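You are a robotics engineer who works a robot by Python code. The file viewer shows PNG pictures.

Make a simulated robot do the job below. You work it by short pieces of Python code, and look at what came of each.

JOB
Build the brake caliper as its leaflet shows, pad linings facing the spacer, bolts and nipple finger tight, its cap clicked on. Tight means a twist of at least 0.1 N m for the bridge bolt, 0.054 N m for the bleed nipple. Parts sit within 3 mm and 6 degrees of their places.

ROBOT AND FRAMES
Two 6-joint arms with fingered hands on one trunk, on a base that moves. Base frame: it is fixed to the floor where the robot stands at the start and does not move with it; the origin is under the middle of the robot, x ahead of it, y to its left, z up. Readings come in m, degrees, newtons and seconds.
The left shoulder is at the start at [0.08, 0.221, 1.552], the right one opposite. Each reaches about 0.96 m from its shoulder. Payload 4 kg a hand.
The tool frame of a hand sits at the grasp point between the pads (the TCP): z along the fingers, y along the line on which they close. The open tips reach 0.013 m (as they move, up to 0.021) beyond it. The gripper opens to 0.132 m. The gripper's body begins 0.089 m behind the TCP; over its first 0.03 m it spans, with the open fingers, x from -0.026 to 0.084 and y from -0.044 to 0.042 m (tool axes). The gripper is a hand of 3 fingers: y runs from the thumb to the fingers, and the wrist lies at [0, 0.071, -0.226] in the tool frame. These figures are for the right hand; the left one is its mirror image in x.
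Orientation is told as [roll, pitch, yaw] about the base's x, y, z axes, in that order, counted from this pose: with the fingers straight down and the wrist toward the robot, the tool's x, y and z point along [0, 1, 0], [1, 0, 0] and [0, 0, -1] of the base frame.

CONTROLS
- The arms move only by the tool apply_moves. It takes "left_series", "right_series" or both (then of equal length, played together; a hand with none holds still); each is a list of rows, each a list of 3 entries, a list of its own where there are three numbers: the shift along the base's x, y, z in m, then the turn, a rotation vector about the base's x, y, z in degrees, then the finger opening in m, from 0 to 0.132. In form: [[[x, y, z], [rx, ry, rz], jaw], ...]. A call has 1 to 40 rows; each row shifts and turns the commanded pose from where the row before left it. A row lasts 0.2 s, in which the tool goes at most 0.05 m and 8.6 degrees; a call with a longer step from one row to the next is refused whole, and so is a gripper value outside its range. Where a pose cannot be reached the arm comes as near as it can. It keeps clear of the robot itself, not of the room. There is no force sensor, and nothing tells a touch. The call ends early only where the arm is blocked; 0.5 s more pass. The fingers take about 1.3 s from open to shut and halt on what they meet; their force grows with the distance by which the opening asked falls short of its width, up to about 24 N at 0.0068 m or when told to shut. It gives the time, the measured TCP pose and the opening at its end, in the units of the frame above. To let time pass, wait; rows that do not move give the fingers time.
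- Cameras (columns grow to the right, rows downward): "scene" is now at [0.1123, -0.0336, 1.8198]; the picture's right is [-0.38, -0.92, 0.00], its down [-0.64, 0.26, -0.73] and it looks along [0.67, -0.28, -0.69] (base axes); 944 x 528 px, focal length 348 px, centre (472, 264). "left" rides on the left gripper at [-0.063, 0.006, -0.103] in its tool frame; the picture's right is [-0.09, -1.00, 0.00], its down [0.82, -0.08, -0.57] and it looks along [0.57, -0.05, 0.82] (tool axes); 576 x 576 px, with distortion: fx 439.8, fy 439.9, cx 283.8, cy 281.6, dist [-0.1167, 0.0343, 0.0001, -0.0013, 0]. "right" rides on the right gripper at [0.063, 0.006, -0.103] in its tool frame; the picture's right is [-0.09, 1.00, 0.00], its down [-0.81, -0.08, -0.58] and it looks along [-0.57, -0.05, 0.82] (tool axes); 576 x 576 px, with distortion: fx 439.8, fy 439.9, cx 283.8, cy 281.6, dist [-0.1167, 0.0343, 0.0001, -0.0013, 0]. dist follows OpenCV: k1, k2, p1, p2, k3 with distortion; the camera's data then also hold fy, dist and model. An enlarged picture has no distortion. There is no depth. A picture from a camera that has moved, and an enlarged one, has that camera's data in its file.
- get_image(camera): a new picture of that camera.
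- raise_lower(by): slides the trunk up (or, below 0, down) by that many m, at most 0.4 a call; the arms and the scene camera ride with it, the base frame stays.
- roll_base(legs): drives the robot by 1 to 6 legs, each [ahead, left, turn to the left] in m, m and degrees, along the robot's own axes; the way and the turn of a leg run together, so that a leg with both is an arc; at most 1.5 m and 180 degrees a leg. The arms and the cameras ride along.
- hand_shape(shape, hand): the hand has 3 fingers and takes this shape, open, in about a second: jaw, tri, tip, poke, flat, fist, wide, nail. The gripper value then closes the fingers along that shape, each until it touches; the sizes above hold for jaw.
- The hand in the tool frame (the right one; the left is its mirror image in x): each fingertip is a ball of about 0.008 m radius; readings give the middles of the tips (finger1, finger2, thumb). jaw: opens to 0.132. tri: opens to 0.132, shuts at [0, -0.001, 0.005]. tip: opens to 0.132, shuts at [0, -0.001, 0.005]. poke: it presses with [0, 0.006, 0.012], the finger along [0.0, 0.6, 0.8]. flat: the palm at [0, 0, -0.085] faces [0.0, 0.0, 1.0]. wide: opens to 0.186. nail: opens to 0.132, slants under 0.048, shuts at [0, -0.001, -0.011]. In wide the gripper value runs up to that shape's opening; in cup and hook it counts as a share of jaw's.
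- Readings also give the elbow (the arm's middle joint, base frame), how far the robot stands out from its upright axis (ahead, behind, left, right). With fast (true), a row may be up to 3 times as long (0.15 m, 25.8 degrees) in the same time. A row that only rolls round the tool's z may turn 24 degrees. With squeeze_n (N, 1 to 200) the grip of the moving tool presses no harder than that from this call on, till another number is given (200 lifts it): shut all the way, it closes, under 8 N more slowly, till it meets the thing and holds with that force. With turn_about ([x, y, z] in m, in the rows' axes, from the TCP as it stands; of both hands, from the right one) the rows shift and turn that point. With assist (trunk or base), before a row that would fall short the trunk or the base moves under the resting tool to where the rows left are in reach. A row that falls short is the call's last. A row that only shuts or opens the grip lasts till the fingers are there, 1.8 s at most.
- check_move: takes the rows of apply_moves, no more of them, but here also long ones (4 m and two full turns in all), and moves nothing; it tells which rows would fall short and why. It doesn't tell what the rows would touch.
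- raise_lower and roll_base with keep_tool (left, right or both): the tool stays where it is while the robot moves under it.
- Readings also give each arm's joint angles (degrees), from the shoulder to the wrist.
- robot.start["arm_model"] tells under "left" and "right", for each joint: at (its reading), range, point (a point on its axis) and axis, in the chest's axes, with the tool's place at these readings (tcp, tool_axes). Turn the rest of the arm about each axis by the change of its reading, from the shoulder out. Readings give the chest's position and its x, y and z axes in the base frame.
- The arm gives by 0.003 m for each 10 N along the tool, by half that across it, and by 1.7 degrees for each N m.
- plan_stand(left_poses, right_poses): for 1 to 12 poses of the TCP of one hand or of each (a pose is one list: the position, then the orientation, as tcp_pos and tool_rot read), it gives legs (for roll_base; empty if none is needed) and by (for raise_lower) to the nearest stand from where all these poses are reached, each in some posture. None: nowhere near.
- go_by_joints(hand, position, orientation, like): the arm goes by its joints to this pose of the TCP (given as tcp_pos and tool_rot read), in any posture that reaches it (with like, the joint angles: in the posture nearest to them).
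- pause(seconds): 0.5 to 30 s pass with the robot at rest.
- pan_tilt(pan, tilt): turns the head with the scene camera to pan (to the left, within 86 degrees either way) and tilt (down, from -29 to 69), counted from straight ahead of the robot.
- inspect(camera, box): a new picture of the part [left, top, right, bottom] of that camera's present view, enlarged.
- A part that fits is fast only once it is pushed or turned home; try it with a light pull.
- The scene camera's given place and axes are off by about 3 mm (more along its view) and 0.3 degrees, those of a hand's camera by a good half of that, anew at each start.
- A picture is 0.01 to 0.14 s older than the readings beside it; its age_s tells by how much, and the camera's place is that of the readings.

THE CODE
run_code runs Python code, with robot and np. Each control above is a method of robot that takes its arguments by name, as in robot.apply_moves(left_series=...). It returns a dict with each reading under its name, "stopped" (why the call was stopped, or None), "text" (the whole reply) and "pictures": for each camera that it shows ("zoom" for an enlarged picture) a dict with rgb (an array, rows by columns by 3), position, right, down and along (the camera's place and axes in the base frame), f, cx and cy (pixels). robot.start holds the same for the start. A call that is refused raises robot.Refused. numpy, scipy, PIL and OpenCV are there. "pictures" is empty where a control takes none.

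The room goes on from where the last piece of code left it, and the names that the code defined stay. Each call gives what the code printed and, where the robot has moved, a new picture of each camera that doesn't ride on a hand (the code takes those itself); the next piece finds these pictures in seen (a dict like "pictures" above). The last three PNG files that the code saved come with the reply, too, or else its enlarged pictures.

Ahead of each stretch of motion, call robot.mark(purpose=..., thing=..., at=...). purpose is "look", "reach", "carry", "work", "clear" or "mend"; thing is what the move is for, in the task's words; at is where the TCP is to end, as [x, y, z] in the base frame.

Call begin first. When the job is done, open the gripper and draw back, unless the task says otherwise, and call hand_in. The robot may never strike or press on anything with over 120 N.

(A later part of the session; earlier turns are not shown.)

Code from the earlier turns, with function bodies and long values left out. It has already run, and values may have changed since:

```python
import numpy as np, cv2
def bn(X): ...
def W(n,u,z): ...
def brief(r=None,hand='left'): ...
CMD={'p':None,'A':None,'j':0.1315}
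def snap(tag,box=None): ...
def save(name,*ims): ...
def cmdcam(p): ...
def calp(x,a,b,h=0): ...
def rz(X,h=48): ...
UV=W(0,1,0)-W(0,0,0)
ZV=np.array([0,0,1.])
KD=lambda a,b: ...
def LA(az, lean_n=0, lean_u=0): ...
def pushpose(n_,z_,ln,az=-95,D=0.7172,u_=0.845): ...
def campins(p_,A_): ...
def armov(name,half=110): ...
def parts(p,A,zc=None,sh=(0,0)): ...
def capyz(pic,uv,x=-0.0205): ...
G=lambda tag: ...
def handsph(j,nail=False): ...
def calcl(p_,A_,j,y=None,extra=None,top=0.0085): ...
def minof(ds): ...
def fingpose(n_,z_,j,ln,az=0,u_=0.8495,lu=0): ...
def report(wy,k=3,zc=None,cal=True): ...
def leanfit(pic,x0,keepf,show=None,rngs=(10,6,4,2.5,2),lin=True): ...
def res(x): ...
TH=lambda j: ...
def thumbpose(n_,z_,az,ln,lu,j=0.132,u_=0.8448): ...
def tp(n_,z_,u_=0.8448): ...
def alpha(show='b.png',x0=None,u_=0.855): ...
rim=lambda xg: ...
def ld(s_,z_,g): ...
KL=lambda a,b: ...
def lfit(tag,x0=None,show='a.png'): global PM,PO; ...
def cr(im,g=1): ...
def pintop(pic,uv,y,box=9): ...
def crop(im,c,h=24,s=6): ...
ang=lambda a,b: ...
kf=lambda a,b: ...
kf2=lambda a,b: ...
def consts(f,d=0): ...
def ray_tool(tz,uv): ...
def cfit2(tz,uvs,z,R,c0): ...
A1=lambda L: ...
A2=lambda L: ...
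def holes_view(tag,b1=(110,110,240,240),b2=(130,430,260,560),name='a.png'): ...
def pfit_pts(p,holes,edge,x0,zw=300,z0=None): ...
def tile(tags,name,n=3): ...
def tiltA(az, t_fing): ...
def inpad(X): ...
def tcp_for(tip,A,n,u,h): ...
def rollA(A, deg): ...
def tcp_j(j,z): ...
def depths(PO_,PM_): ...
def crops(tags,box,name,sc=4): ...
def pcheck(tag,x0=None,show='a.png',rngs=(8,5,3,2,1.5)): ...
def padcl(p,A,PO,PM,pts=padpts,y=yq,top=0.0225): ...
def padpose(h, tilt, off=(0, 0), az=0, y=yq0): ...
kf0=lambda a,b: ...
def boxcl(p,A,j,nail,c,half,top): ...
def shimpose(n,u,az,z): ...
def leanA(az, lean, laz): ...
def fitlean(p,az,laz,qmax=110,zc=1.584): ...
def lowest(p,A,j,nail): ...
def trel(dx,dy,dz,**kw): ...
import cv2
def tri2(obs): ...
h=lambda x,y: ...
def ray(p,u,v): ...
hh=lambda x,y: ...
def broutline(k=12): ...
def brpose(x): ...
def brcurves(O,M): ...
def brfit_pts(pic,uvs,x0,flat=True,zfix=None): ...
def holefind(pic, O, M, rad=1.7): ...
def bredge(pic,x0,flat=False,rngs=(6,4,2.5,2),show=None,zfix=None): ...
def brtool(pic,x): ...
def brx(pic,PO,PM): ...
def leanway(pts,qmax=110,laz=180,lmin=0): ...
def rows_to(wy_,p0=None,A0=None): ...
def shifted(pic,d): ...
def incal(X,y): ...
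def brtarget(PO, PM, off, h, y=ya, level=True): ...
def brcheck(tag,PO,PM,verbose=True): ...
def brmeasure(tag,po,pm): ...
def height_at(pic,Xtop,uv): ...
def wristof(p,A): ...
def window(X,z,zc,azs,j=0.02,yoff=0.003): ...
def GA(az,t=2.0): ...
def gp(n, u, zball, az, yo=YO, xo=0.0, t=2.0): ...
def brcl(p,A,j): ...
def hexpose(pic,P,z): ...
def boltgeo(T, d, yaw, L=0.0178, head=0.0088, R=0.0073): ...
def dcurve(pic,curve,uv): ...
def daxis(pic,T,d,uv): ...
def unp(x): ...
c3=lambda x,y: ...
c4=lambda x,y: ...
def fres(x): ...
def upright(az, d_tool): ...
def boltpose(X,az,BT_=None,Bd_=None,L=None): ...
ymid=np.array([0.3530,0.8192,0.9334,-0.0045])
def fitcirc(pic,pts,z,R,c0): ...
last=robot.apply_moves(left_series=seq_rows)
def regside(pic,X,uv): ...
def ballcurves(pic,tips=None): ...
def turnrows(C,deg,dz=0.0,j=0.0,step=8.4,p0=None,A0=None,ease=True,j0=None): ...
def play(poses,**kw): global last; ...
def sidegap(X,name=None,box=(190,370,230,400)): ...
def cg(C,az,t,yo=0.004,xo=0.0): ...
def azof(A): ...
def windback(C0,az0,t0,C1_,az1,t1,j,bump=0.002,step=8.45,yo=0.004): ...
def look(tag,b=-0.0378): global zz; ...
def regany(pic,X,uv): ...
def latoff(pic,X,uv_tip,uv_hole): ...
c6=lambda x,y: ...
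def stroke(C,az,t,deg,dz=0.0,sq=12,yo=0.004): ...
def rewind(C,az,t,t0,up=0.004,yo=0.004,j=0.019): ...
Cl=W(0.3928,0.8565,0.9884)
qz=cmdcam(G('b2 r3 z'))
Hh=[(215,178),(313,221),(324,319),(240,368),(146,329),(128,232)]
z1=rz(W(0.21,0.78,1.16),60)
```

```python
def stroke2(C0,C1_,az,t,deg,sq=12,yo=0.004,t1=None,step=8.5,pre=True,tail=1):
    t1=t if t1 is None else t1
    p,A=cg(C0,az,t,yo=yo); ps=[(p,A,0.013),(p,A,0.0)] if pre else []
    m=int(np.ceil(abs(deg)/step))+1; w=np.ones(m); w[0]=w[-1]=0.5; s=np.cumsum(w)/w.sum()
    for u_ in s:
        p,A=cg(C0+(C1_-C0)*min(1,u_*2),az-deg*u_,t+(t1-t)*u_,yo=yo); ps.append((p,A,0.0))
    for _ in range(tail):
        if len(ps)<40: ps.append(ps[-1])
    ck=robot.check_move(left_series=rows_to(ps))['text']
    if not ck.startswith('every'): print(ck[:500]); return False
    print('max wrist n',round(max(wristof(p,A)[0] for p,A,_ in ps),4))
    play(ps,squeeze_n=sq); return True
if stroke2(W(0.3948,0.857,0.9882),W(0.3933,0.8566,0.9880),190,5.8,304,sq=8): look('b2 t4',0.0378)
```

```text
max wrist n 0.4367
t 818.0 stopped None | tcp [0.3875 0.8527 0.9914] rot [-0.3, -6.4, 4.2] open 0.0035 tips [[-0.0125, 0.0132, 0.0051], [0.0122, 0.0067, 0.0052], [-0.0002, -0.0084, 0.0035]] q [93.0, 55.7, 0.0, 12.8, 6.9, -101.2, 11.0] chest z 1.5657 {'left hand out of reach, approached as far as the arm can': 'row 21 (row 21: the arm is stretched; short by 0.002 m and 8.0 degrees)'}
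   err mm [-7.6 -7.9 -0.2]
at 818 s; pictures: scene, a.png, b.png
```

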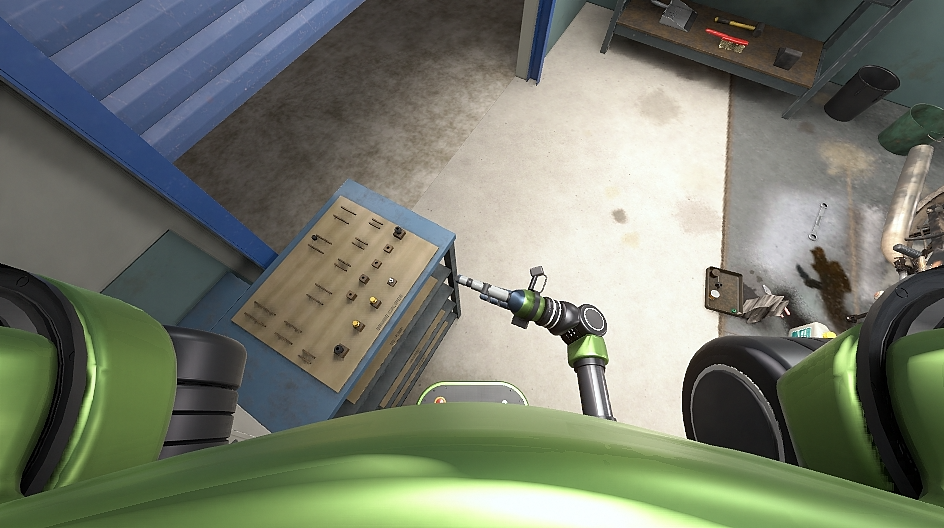

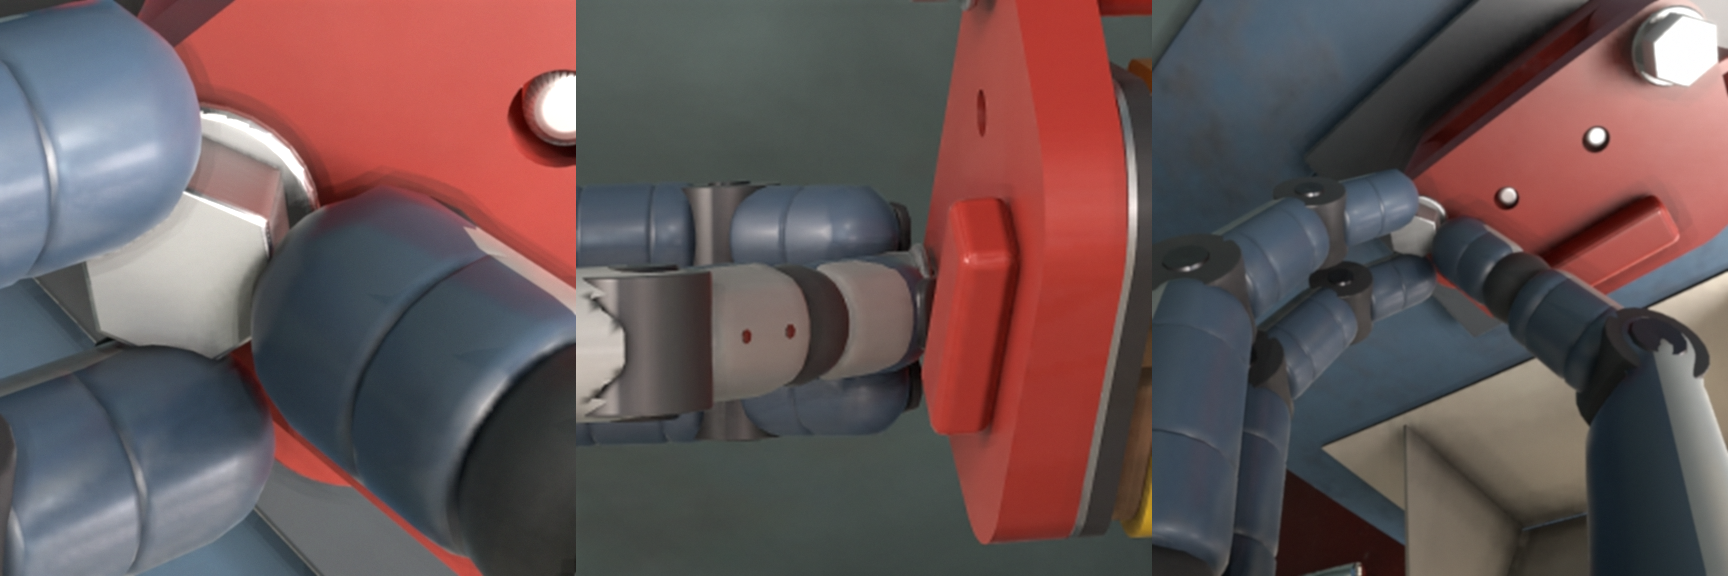

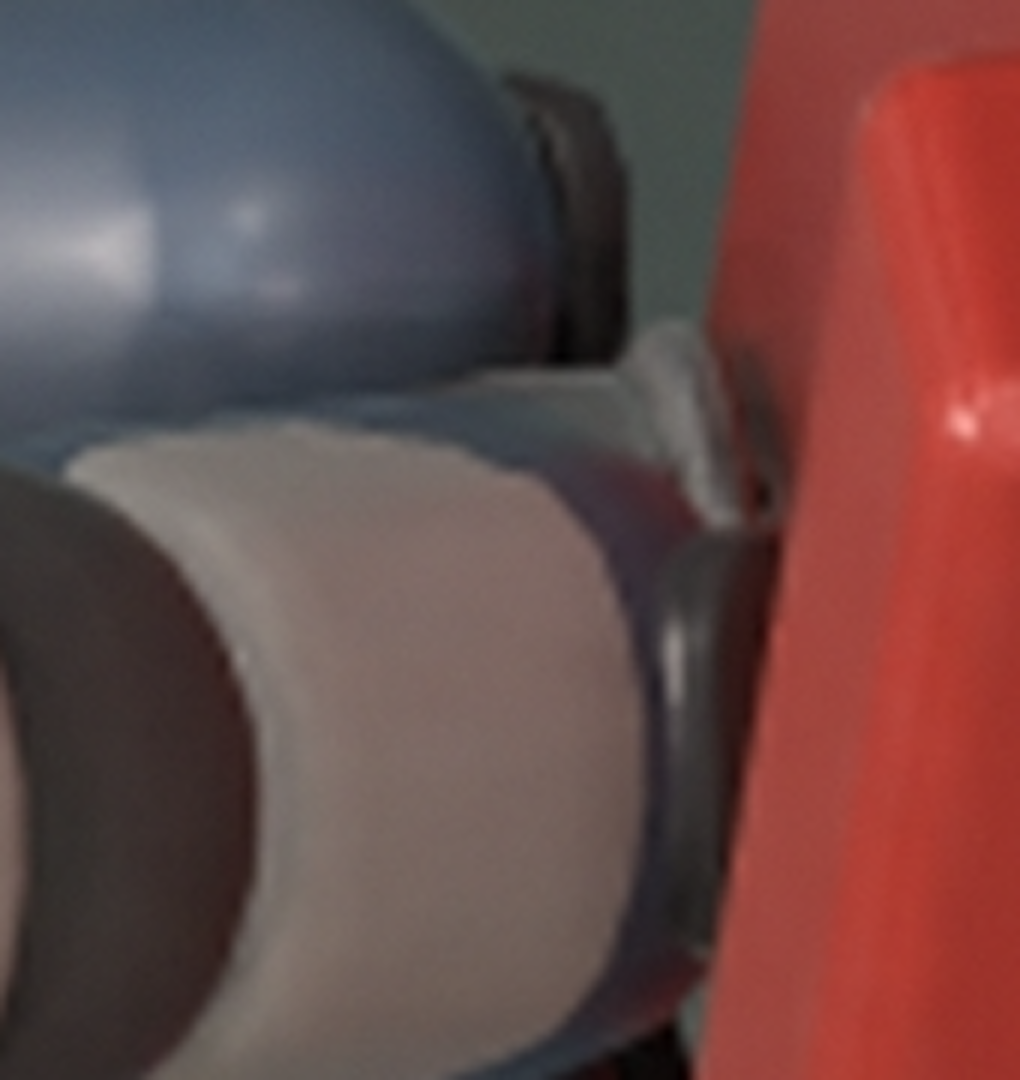

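```python
print(last['text'][:900])
print(last['chest position'],last['chest axes'],last['robot x, y, heading'],last['trunk travel left (down, up)'])
ck=robot.check_move(left_series=[[[0,0,0],[0,0,0],0.0]]); print(ck['text'][:400])
pm=np.array(last['left_tcp_pos']); Am=G('b2 t4')['A']
print([np.round(pm+Am@np.array(t),4) for t in last['left_fingertips']])
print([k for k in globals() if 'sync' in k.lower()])
```

```text
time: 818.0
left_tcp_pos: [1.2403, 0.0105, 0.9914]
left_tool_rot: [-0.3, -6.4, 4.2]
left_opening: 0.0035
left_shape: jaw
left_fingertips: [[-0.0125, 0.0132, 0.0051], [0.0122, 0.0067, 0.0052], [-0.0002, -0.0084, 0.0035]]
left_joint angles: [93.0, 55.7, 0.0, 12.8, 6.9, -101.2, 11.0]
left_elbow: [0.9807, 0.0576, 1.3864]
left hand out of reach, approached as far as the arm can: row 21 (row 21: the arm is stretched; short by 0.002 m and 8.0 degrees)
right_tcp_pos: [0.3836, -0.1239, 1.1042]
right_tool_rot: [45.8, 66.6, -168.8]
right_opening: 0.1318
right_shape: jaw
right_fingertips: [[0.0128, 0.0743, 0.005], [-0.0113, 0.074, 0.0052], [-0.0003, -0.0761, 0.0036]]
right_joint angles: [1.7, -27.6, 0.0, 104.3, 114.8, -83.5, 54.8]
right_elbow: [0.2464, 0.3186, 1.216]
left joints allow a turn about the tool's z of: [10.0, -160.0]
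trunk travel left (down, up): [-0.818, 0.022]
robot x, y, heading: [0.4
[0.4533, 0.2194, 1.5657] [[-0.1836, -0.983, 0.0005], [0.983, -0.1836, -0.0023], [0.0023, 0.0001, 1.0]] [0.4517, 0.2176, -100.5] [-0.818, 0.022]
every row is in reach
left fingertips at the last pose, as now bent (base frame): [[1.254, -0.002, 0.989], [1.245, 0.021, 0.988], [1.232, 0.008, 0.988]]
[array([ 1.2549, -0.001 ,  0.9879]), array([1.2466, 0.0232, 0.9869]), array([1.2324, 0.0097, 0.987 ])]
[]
at 818 s; pictures: scene
```

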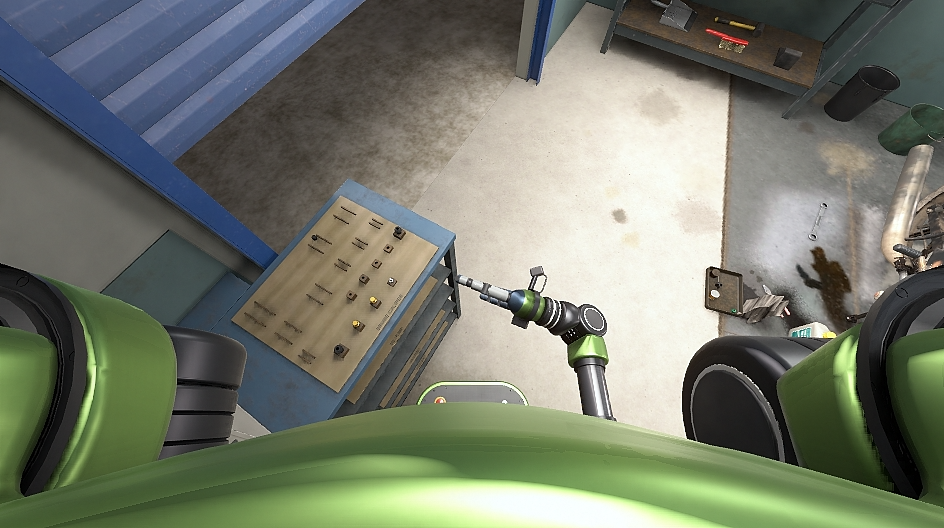

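```python
import re,json
def cmd_tips(shift,rv):
    t=robot.check_move(left_series=[[list(map(float,shift)),list(map(float,rv)),0.0]])['text']
    m=re.search(r'\(base frame\): (\[\[.*?\]\])',t); return None if m is None else np.array(json.loads(m.group(1)))-np.array(shift)
def cmd_tcp():
    acc=[]
    for rv in ([0,0,0],[0,0,179.99],[179.99,0,0],[0,179.99,0]):
        v=[cmd_tips(np.ones(3)*s,rv) for s in (0,0.00033,0.00067)]
        if any(x is None for x in v): print('none for',rv); return None
        acc.append(np.mean(v,0))
    return np.mean(acc,0),acc[0]
r_=cmd_tcp()
if r_: print(np.round(r_[0],4),np.round(r_[1],4)); print(bn(r_[0].mean(0)),bn(pm))
```

```text
[[1.2393 0.009  0.9923]
 [1.2393 0.009  0.9923]
 [1.2393 0.009  0.9922]] [[ 1.2537 -0.002   0.989 ]
 [ 1.245   0.0213  0.988 ]
 [ 1.2317  0.0083  0.9883]]
[0.3878 0.8509 0.9923] [0.3875 0.8527 0.9914]
at 818 s; pictures: scene
```

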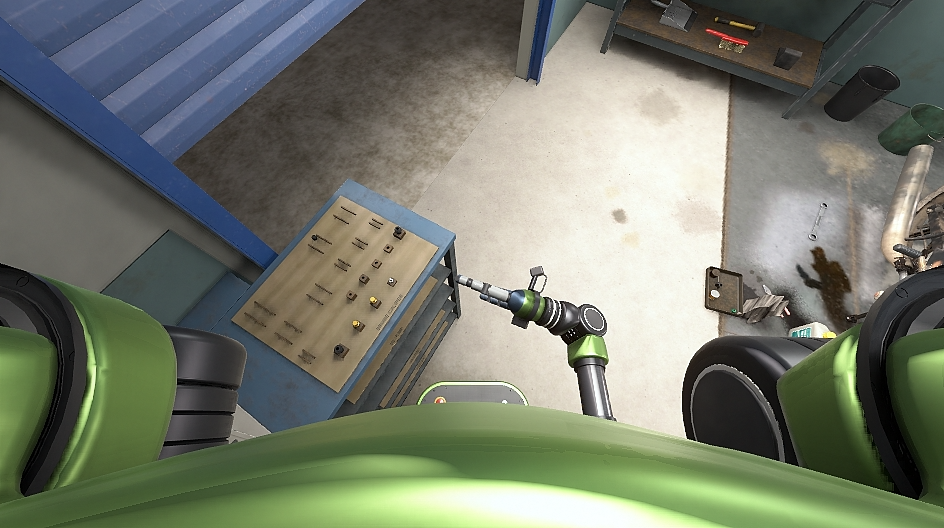

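```python
CMD['p']=r_[0].mean(0); CMD['A']=tiltA(45.2,6.0); CMD['j']=0.0
def play(poses,**kw):
    global last
    last=robot.apply_moves(left_series=rows_to(poses),**kw)
    CMD['p'],CMD['A'],CMD['j']=poses[-1]
    brief()
    if any('out of reach' in k or 'blocked' in k for k in last) or last['stopped']:
        print('!! ended early; resync needed'); return False
    e=bn(np.array(last['left_tcp_pos']))-bn(CMD['p']); print('   err mm',np.round(e*1000,1)); return True
Cl=W(0.3933,0.8566,0.9892)
ps=[cg(Cl,44,9.0)+(0.0,)]
for az in np.linspace(38,-60,13): ps.append(cg(Cl,az,9.0 if az>-20 else 9.0-(-20-az)/40*3)+(0.0,))
ps.append(ps[-1])
report([(p,A,0.004) for p,A,_ in ps[::2]],k=1,zc=1.565)
ck=robot.check_move(left_series=rows_to(ps))['text']; print(ck[:100])
if ck.startswith('every'):
    play(ps,squeeze_n=8); look('b2 t5',0.0378)
```

```text
q6 [108, 108, 107, 105, 101, 96, 90, 87]
D [711, 712, 710, 707, 703, 699, 692, 687]
fore [90, 92, 91, 85, 78, 72, 63, 58]
{'house': 0.0479, 'stack': 0.0394, 'pins': 0.0076, 'posts': 0.0151, 'boss': 0.0826, 'ears': 0.0561, 'base': 0.0774, 'rib': 0.1356, 'board': 0.1096, 'wall': 0.0415}
every row is in reach
left fingertips at the last pose, as now bent (base frame): [[1.234, 0.003, 0.
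t 821.2 stopped None | tcp [0.391  0.8614 0.9957] rot [-0.6, -6.8, -100.9] open 0.0 tips [[-0.0123, 0.0093, 0.0042], [0.0125, 0.0038, 0.0039], [0.0004, -0.0066, 0.0026]] q [88.4, 38.7, 0.0, 46.3, -33.3, -86.9, -86.5] chest z 1.5654 {}
   err mm [-0.1  1.   2.9]
at 821 s; pictures: scene, a.png, b.png
```

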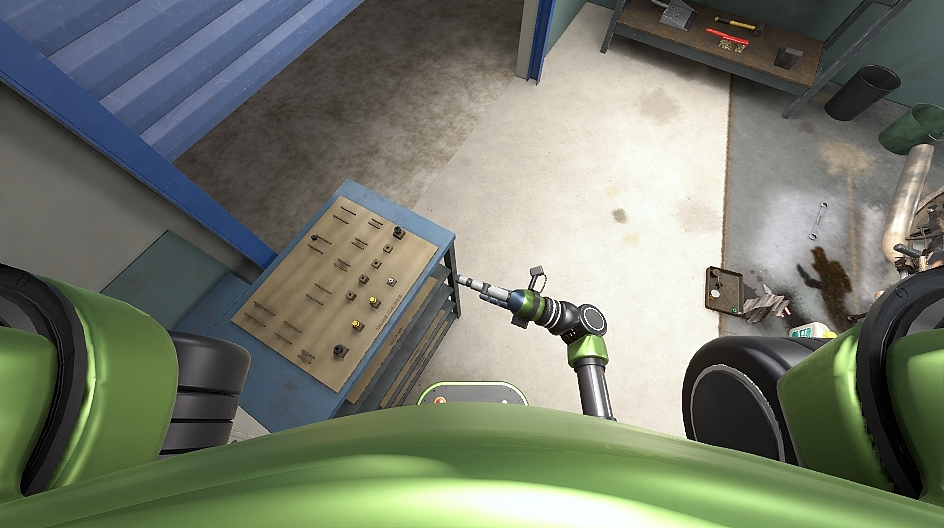

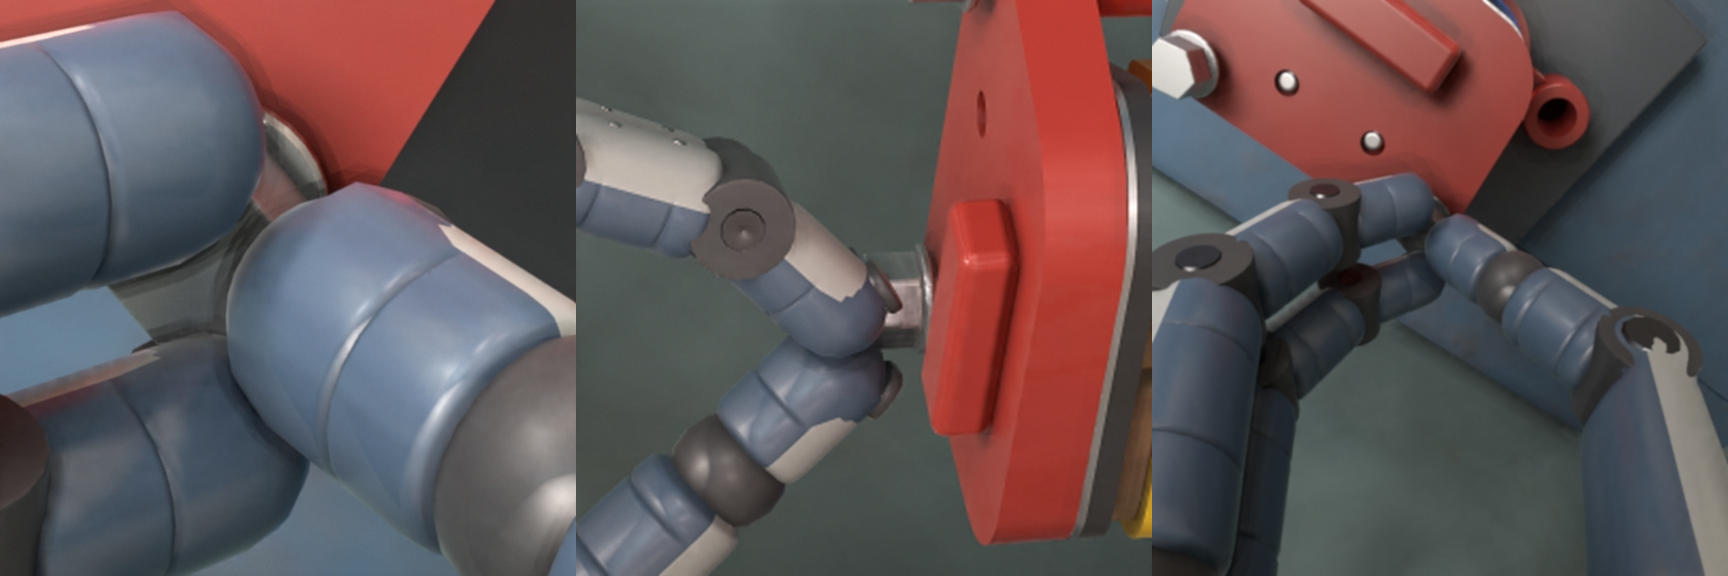

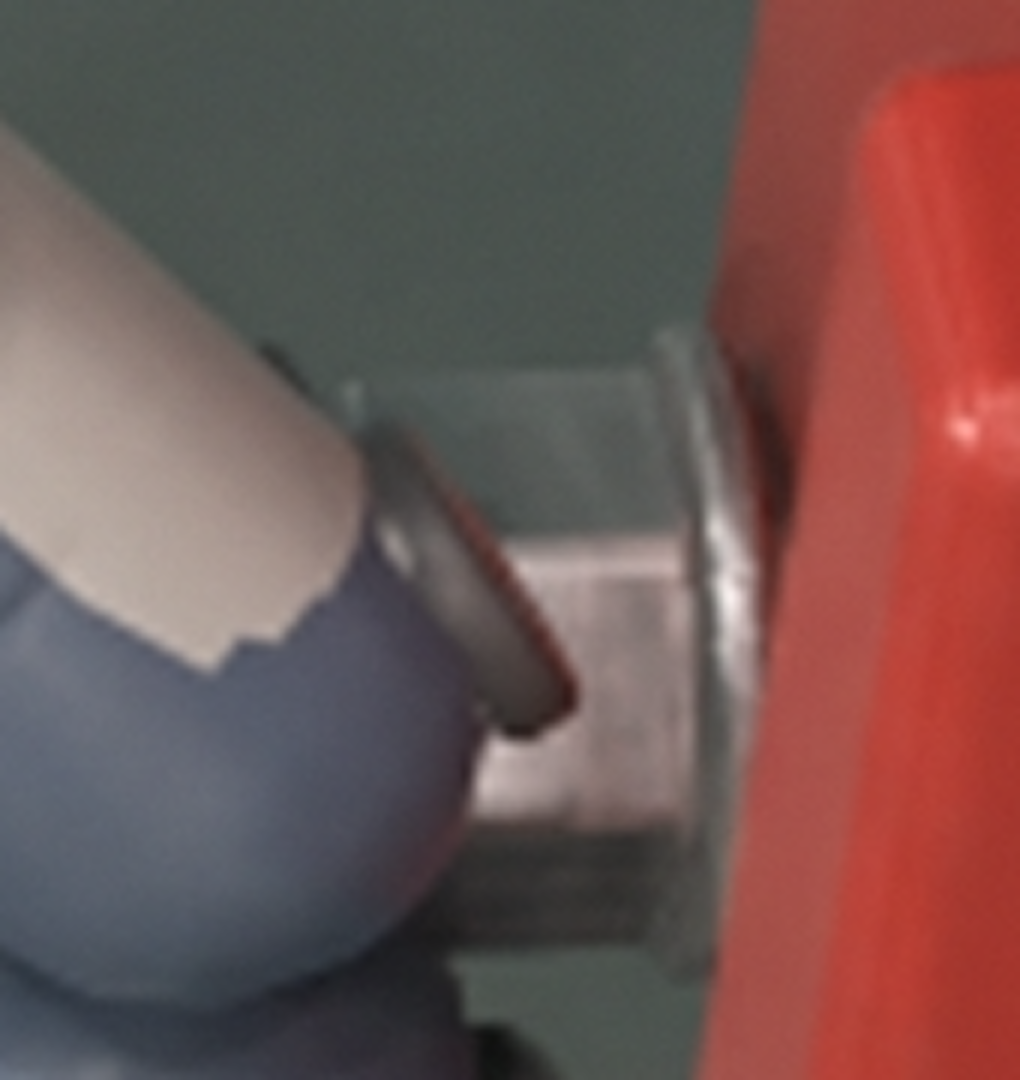

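```python
Cl=W(0.3933,0.8563,0.9868)
p,A=cg(Cl,-58,3.5)
p0,A0=CMD['p'].copy(),CMD['A'].copy()
play([(p0+0.002*ZV,A0,0.012),(p0+0.002*ZV,A0,0.02),((p0+p)/2,tiltA(-59,4.7),0.02),(p,A,0.02),(p,A,0.02)])
print(wristof(p,A))
look('b2 r5',0.0378)
```

```text
t 822.9 stopped None | tcp [0.3914 0.8592 0.9909] rot [-0.5, -4.2, -99.0] open 0.0211 tips [[-0.0119, 0.0185, 0.0051], [0.0119, 0.0196, 0.0047], [0.0002, -0.0192, 0.0038]] q [87.3, 39.7, 0.0, 43.4, -35.7, -87.2, -82.7] chest z 1.5657 {}
   err mm [ 0.4 -0.7  0.4]
[0.4213 0.8115 1.2205]
at 823 s; pictures: scene, a.png, b.png
```

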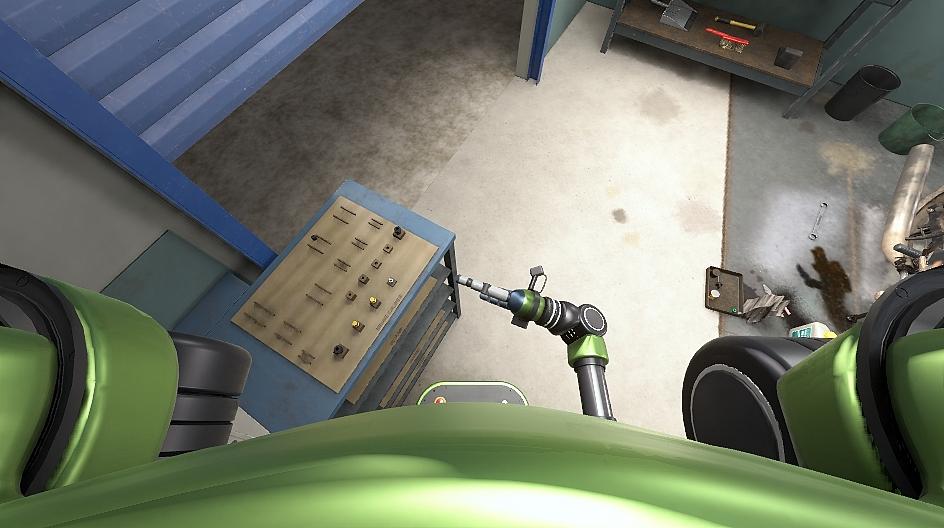

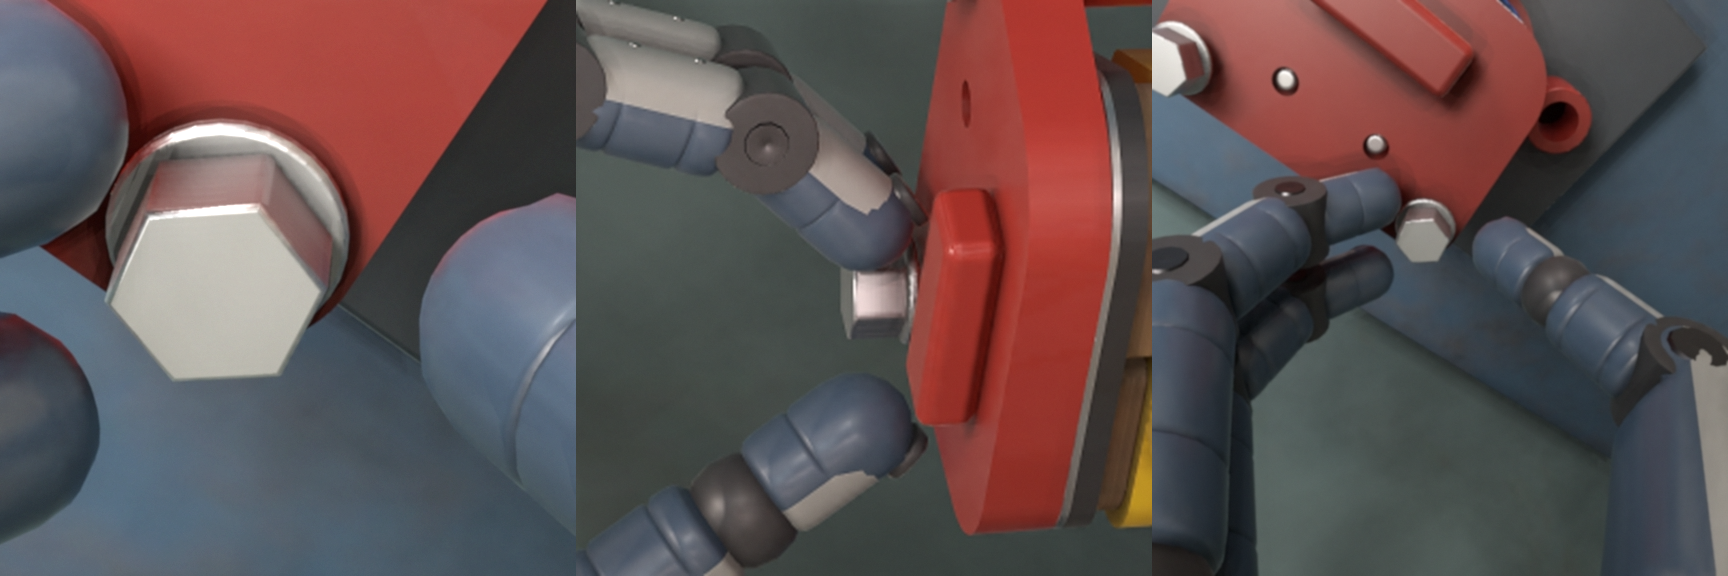

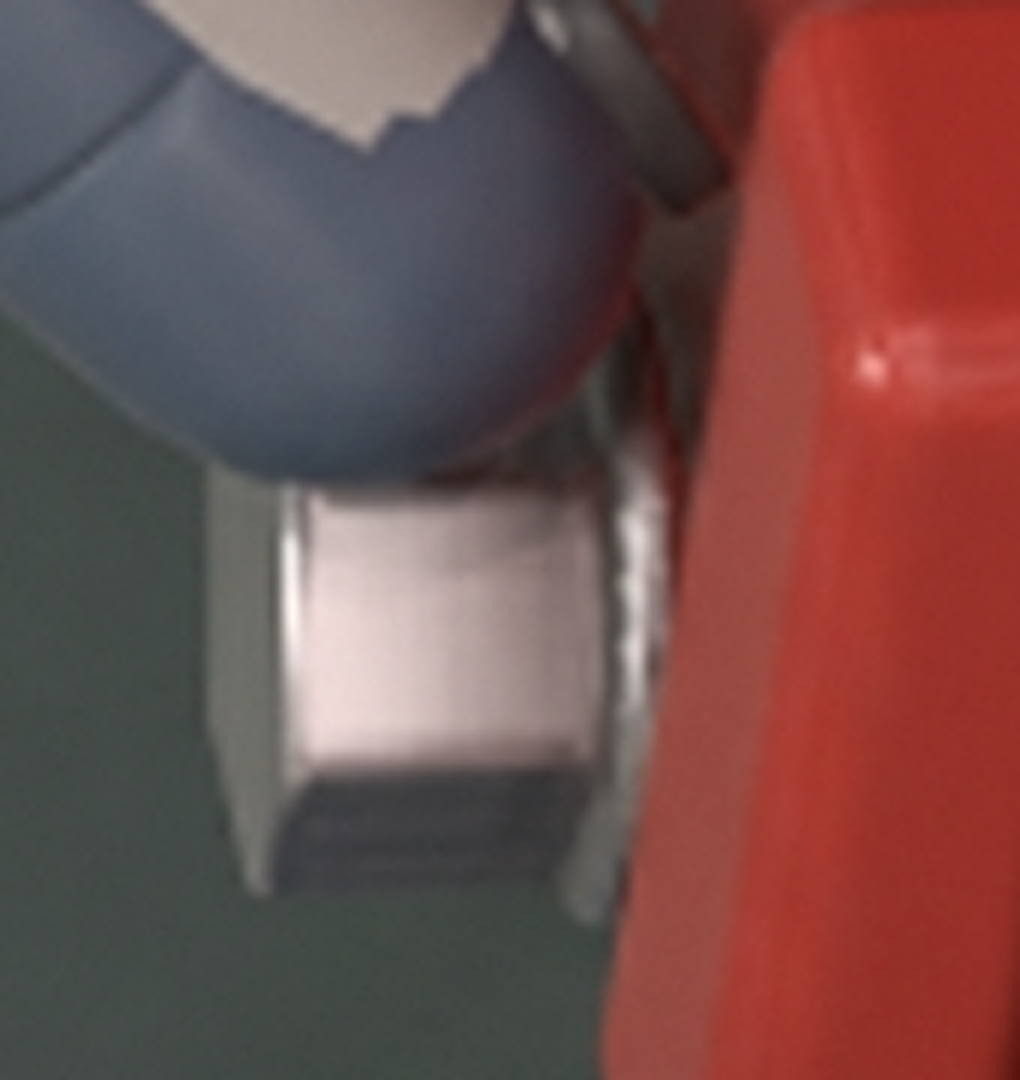

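```python
def hexfit(tag,Hh,R=0.0073):
    q=cmdcam(G(tag)); c0,r0,a=hexpose(q,Hh,0.988); c1,r1,_=hexpose(q,Hh,0.989); z=0.988+0.001*(R-r0)/(r1-r0)
    c,_,a=hexpose(q,Hh,z); return c,a
c,a=hexfit('b2 r5 z',[(149,211),(258,204),(321,287),(279,376),(173,380),(107,301)]); print(c,a)
Cl=W(c[0],c[1],0.9853)
if np.linalg.norm(c[:2]-np.array([0.3933,0.8563]))<0.003:
    if stroke2(Cl,Cl,-62,2.5,79,sq=12): look('b2 t6',0.0378)
```

```text
[0.3923 0.8544 0.9897] 12.807863768307705
max wrist n 0.4191
t 826.8 stopped None | tcp [0.3955 0.86   0.9889] rot [-0.6, -2.8, 178.0] open 0.0037 tips [[-0.0123, 0.0057, 0.0046], [0.0123, 0.0104, 0.0041], [0.0002, -0.0084, 0.0036]] q [91.2, 26.4, 0.0, 65.4, -5.8, -54.8, -171.2] chest z 1.5643 {}
   err mm [-0.1  3.  -0.2]
at 827 s; pictures: scene, a.png, b.png
```

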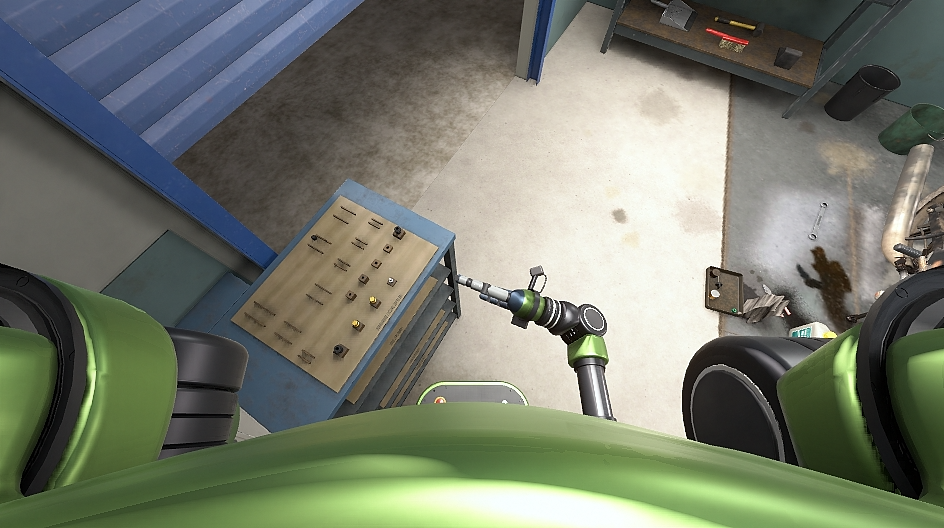

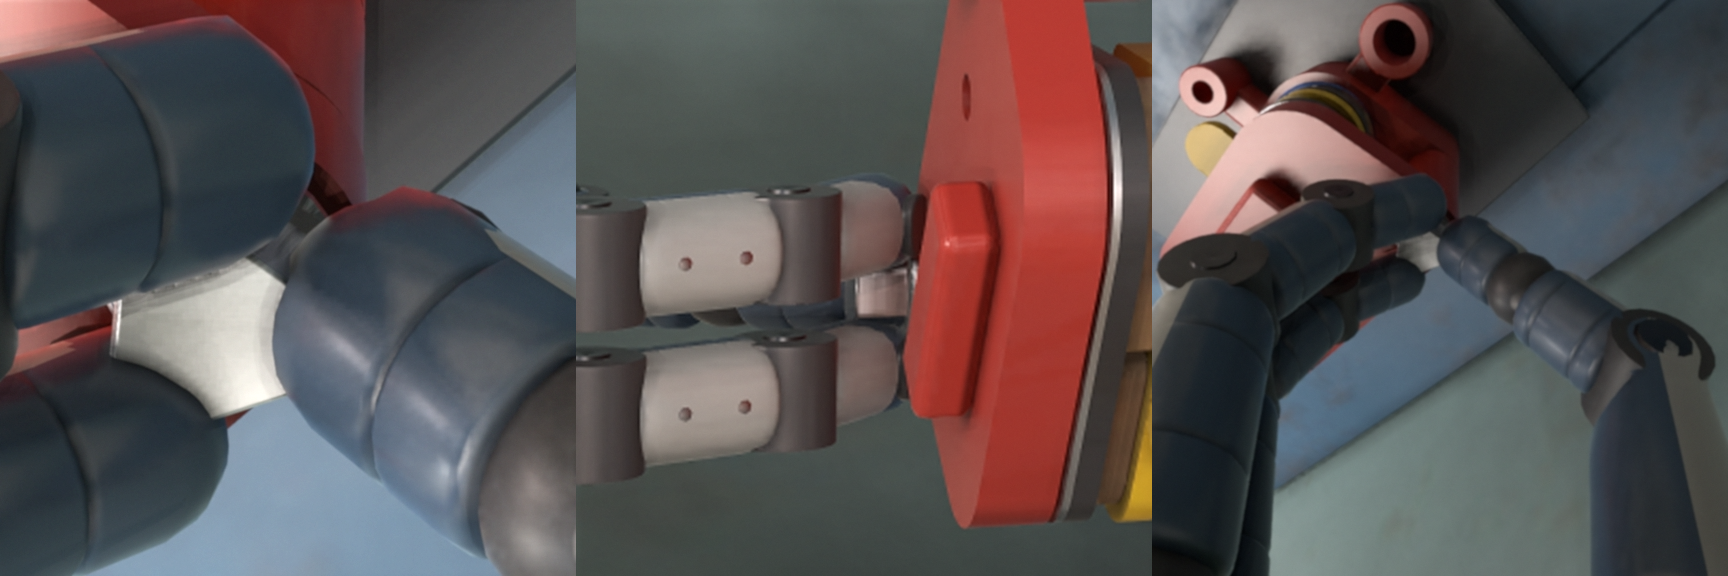

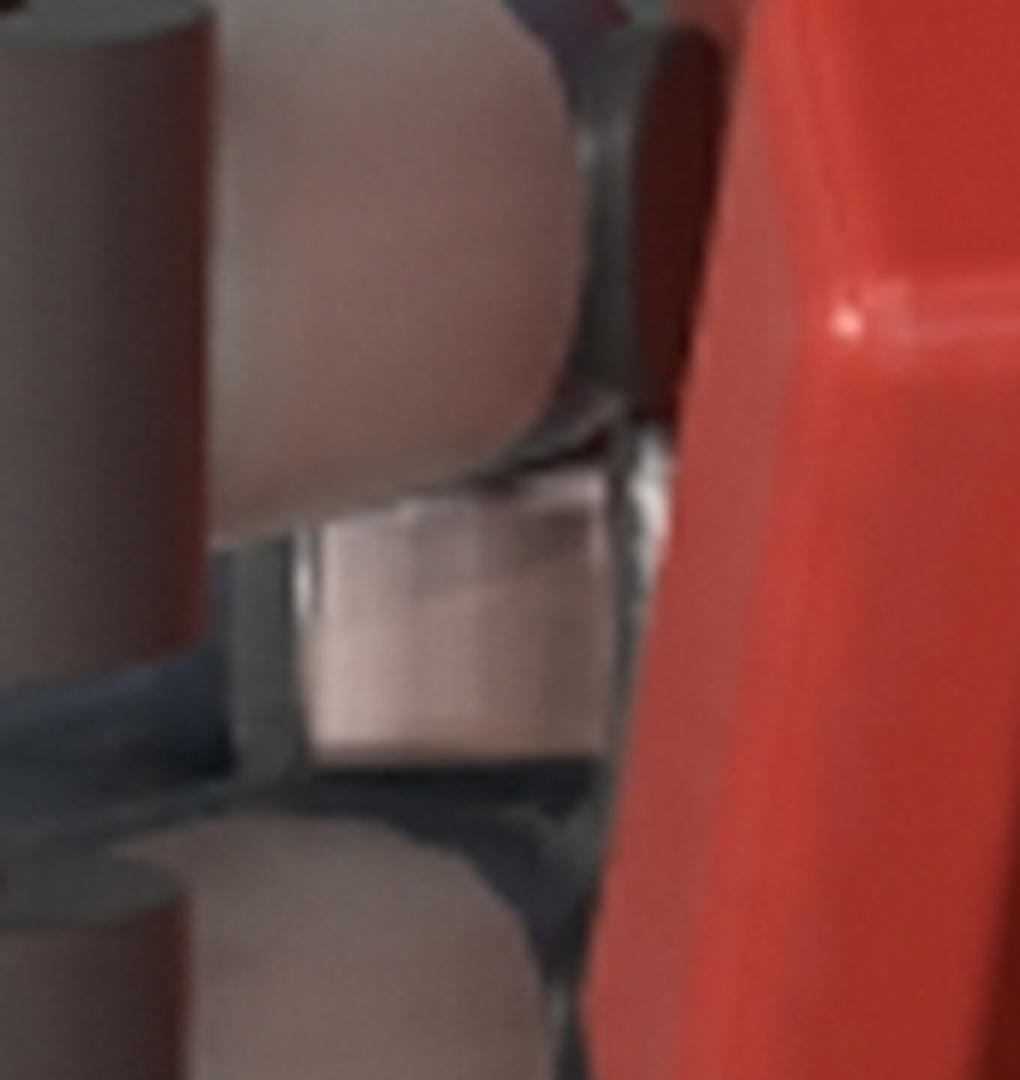

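```python
def backturn(C,az,t,t0=None,j=0.018,up=0.0015,yo=0.004):
    az0=azof(CMD['A']); 
    while az0>az: az0-=360
    while az-az0>360: az0+=360
    Cn=CMD['p']+CMD['A']@np.array([0,yo,0.004]); t0=t if t0 is None else t0
    wb=windback(Cn+up*ZV,az0,t0,C+up*ZV,az,t,j,bump=0.0,step=8.55,yo=yo); k=len(wb)
    wb=[(p-up*ZV*max(0,1-(k-1-i)/2),A,j_) for i,(p,A,j_) in enumerate(wb)]
    return [(CMD['p']+0.0005*ZV,CMD['A'],0.011),(CMD['p']+up*ZV,CMD['A'],j)]+wb+[wb[-1]]
Cl=W(0.3930,0.8556,0.9853)
play(backturn(Cl,-80,2.5))
snap('b2 r6 z',(218,170,358,310)); zz=rz(calp(ymid,0.0388,0.0378,0.052),16)
save('a.png',G('b2 r6 z')['rgb'],zz['rgb']); save('b.png',cv2.resize(zz['rgb'][190:370,230:400],None,fx=6,fy=6,interpolation=cv2.INTER_CUBIC))
```

```text
t 830.1 stopped None | tcp [0.3908 0.8604 0.9897] rot [-0.1, -3.0, -121.3] open 0.0176 tips [[-0.0123, 0.0169, 0.0049], [0.012, 0.017, 0.0049], [0.0002, -0.0183, 0.0038]] q [87.0, 33.8, 0.0, 53.3, -36.1, -77.1, -102.6] chest z 1.5663 {}
   err mm [-1.5  0.6  0.6]
at 830 s; pictures: scene, a.png, b.png
```

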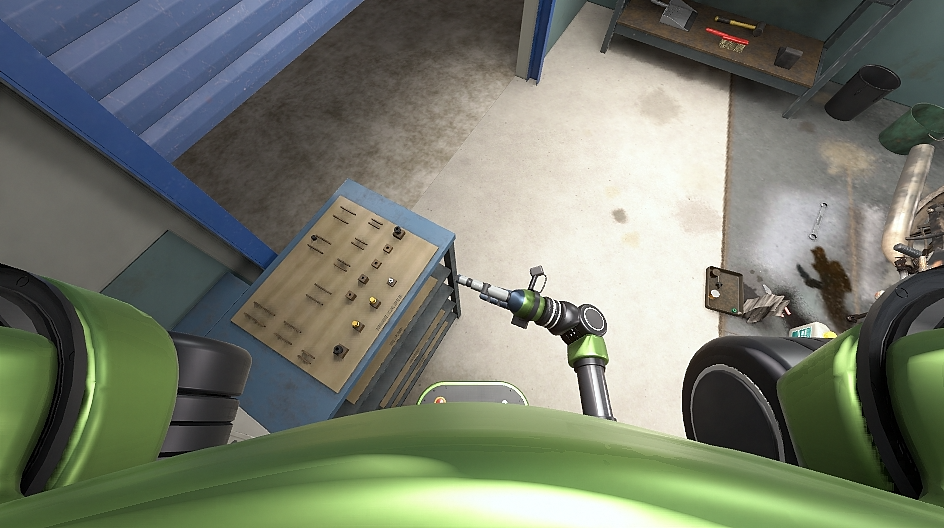

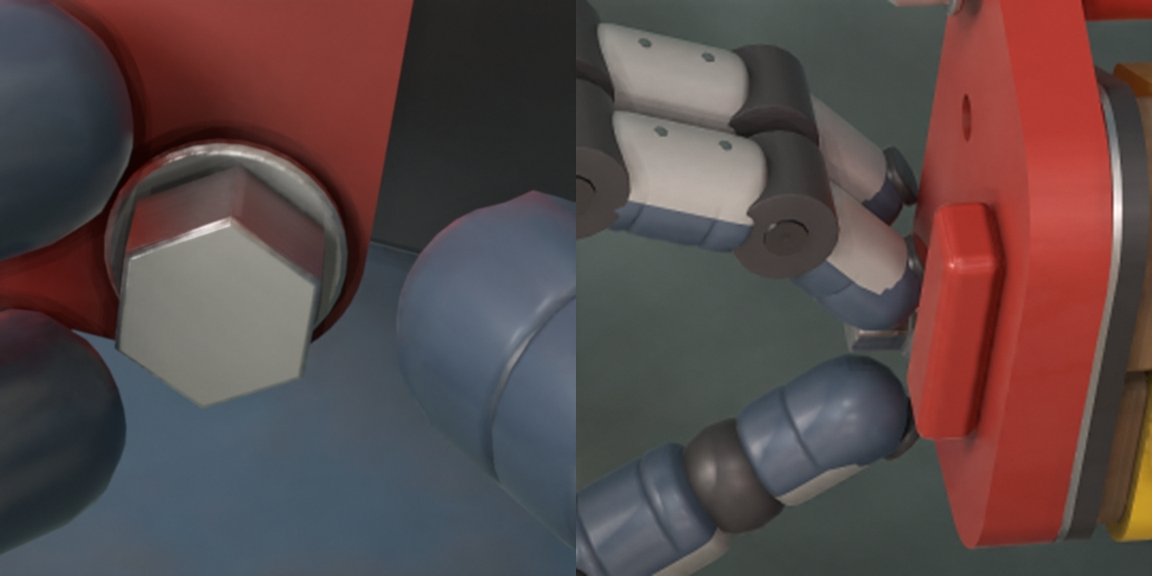

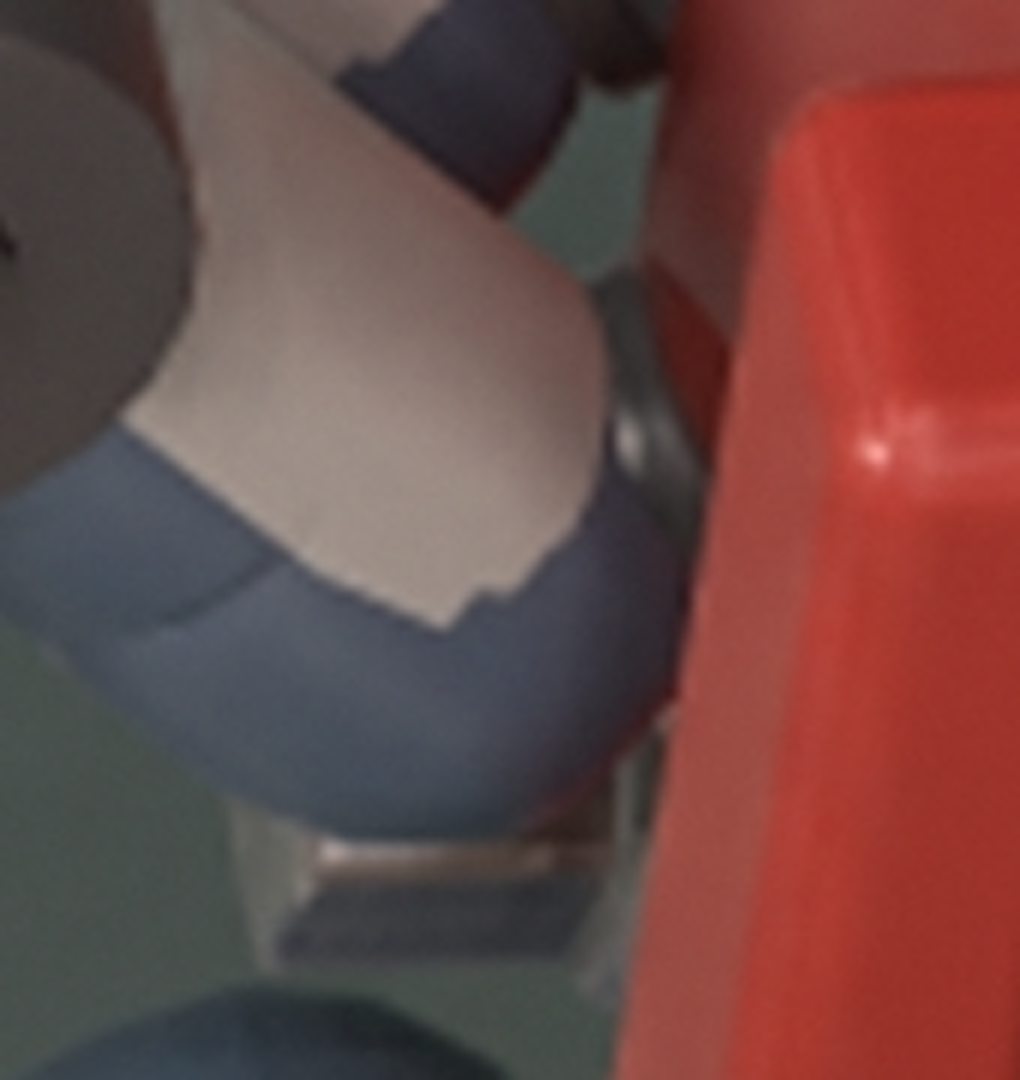

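```python
if stroke2(Cl,Cl+0.0005*UV,-80,2.5,60,sq=14): look('b2 t7',0.0378)
```

```text
max wrist n 0.4029
t 833.0 stopped None | tcp [0.3965 0.8589 0.9882] rot [-0.5, -3.2, 178.9] open 0.0112 tips [[-0.012, 0.0108, 0.0041], [0.0122, 0.0093, 0.0048], [0.0002, -0.0094, 0.0021]] q [91.1, 26.8, 0.0, 64.9, -6.7, -55.2, -169.8] chest z 1.5663 {}
   err mm [ 0.3  0.1 -0.9]
at 833 s; pictures: scene, a.png, b.png
```

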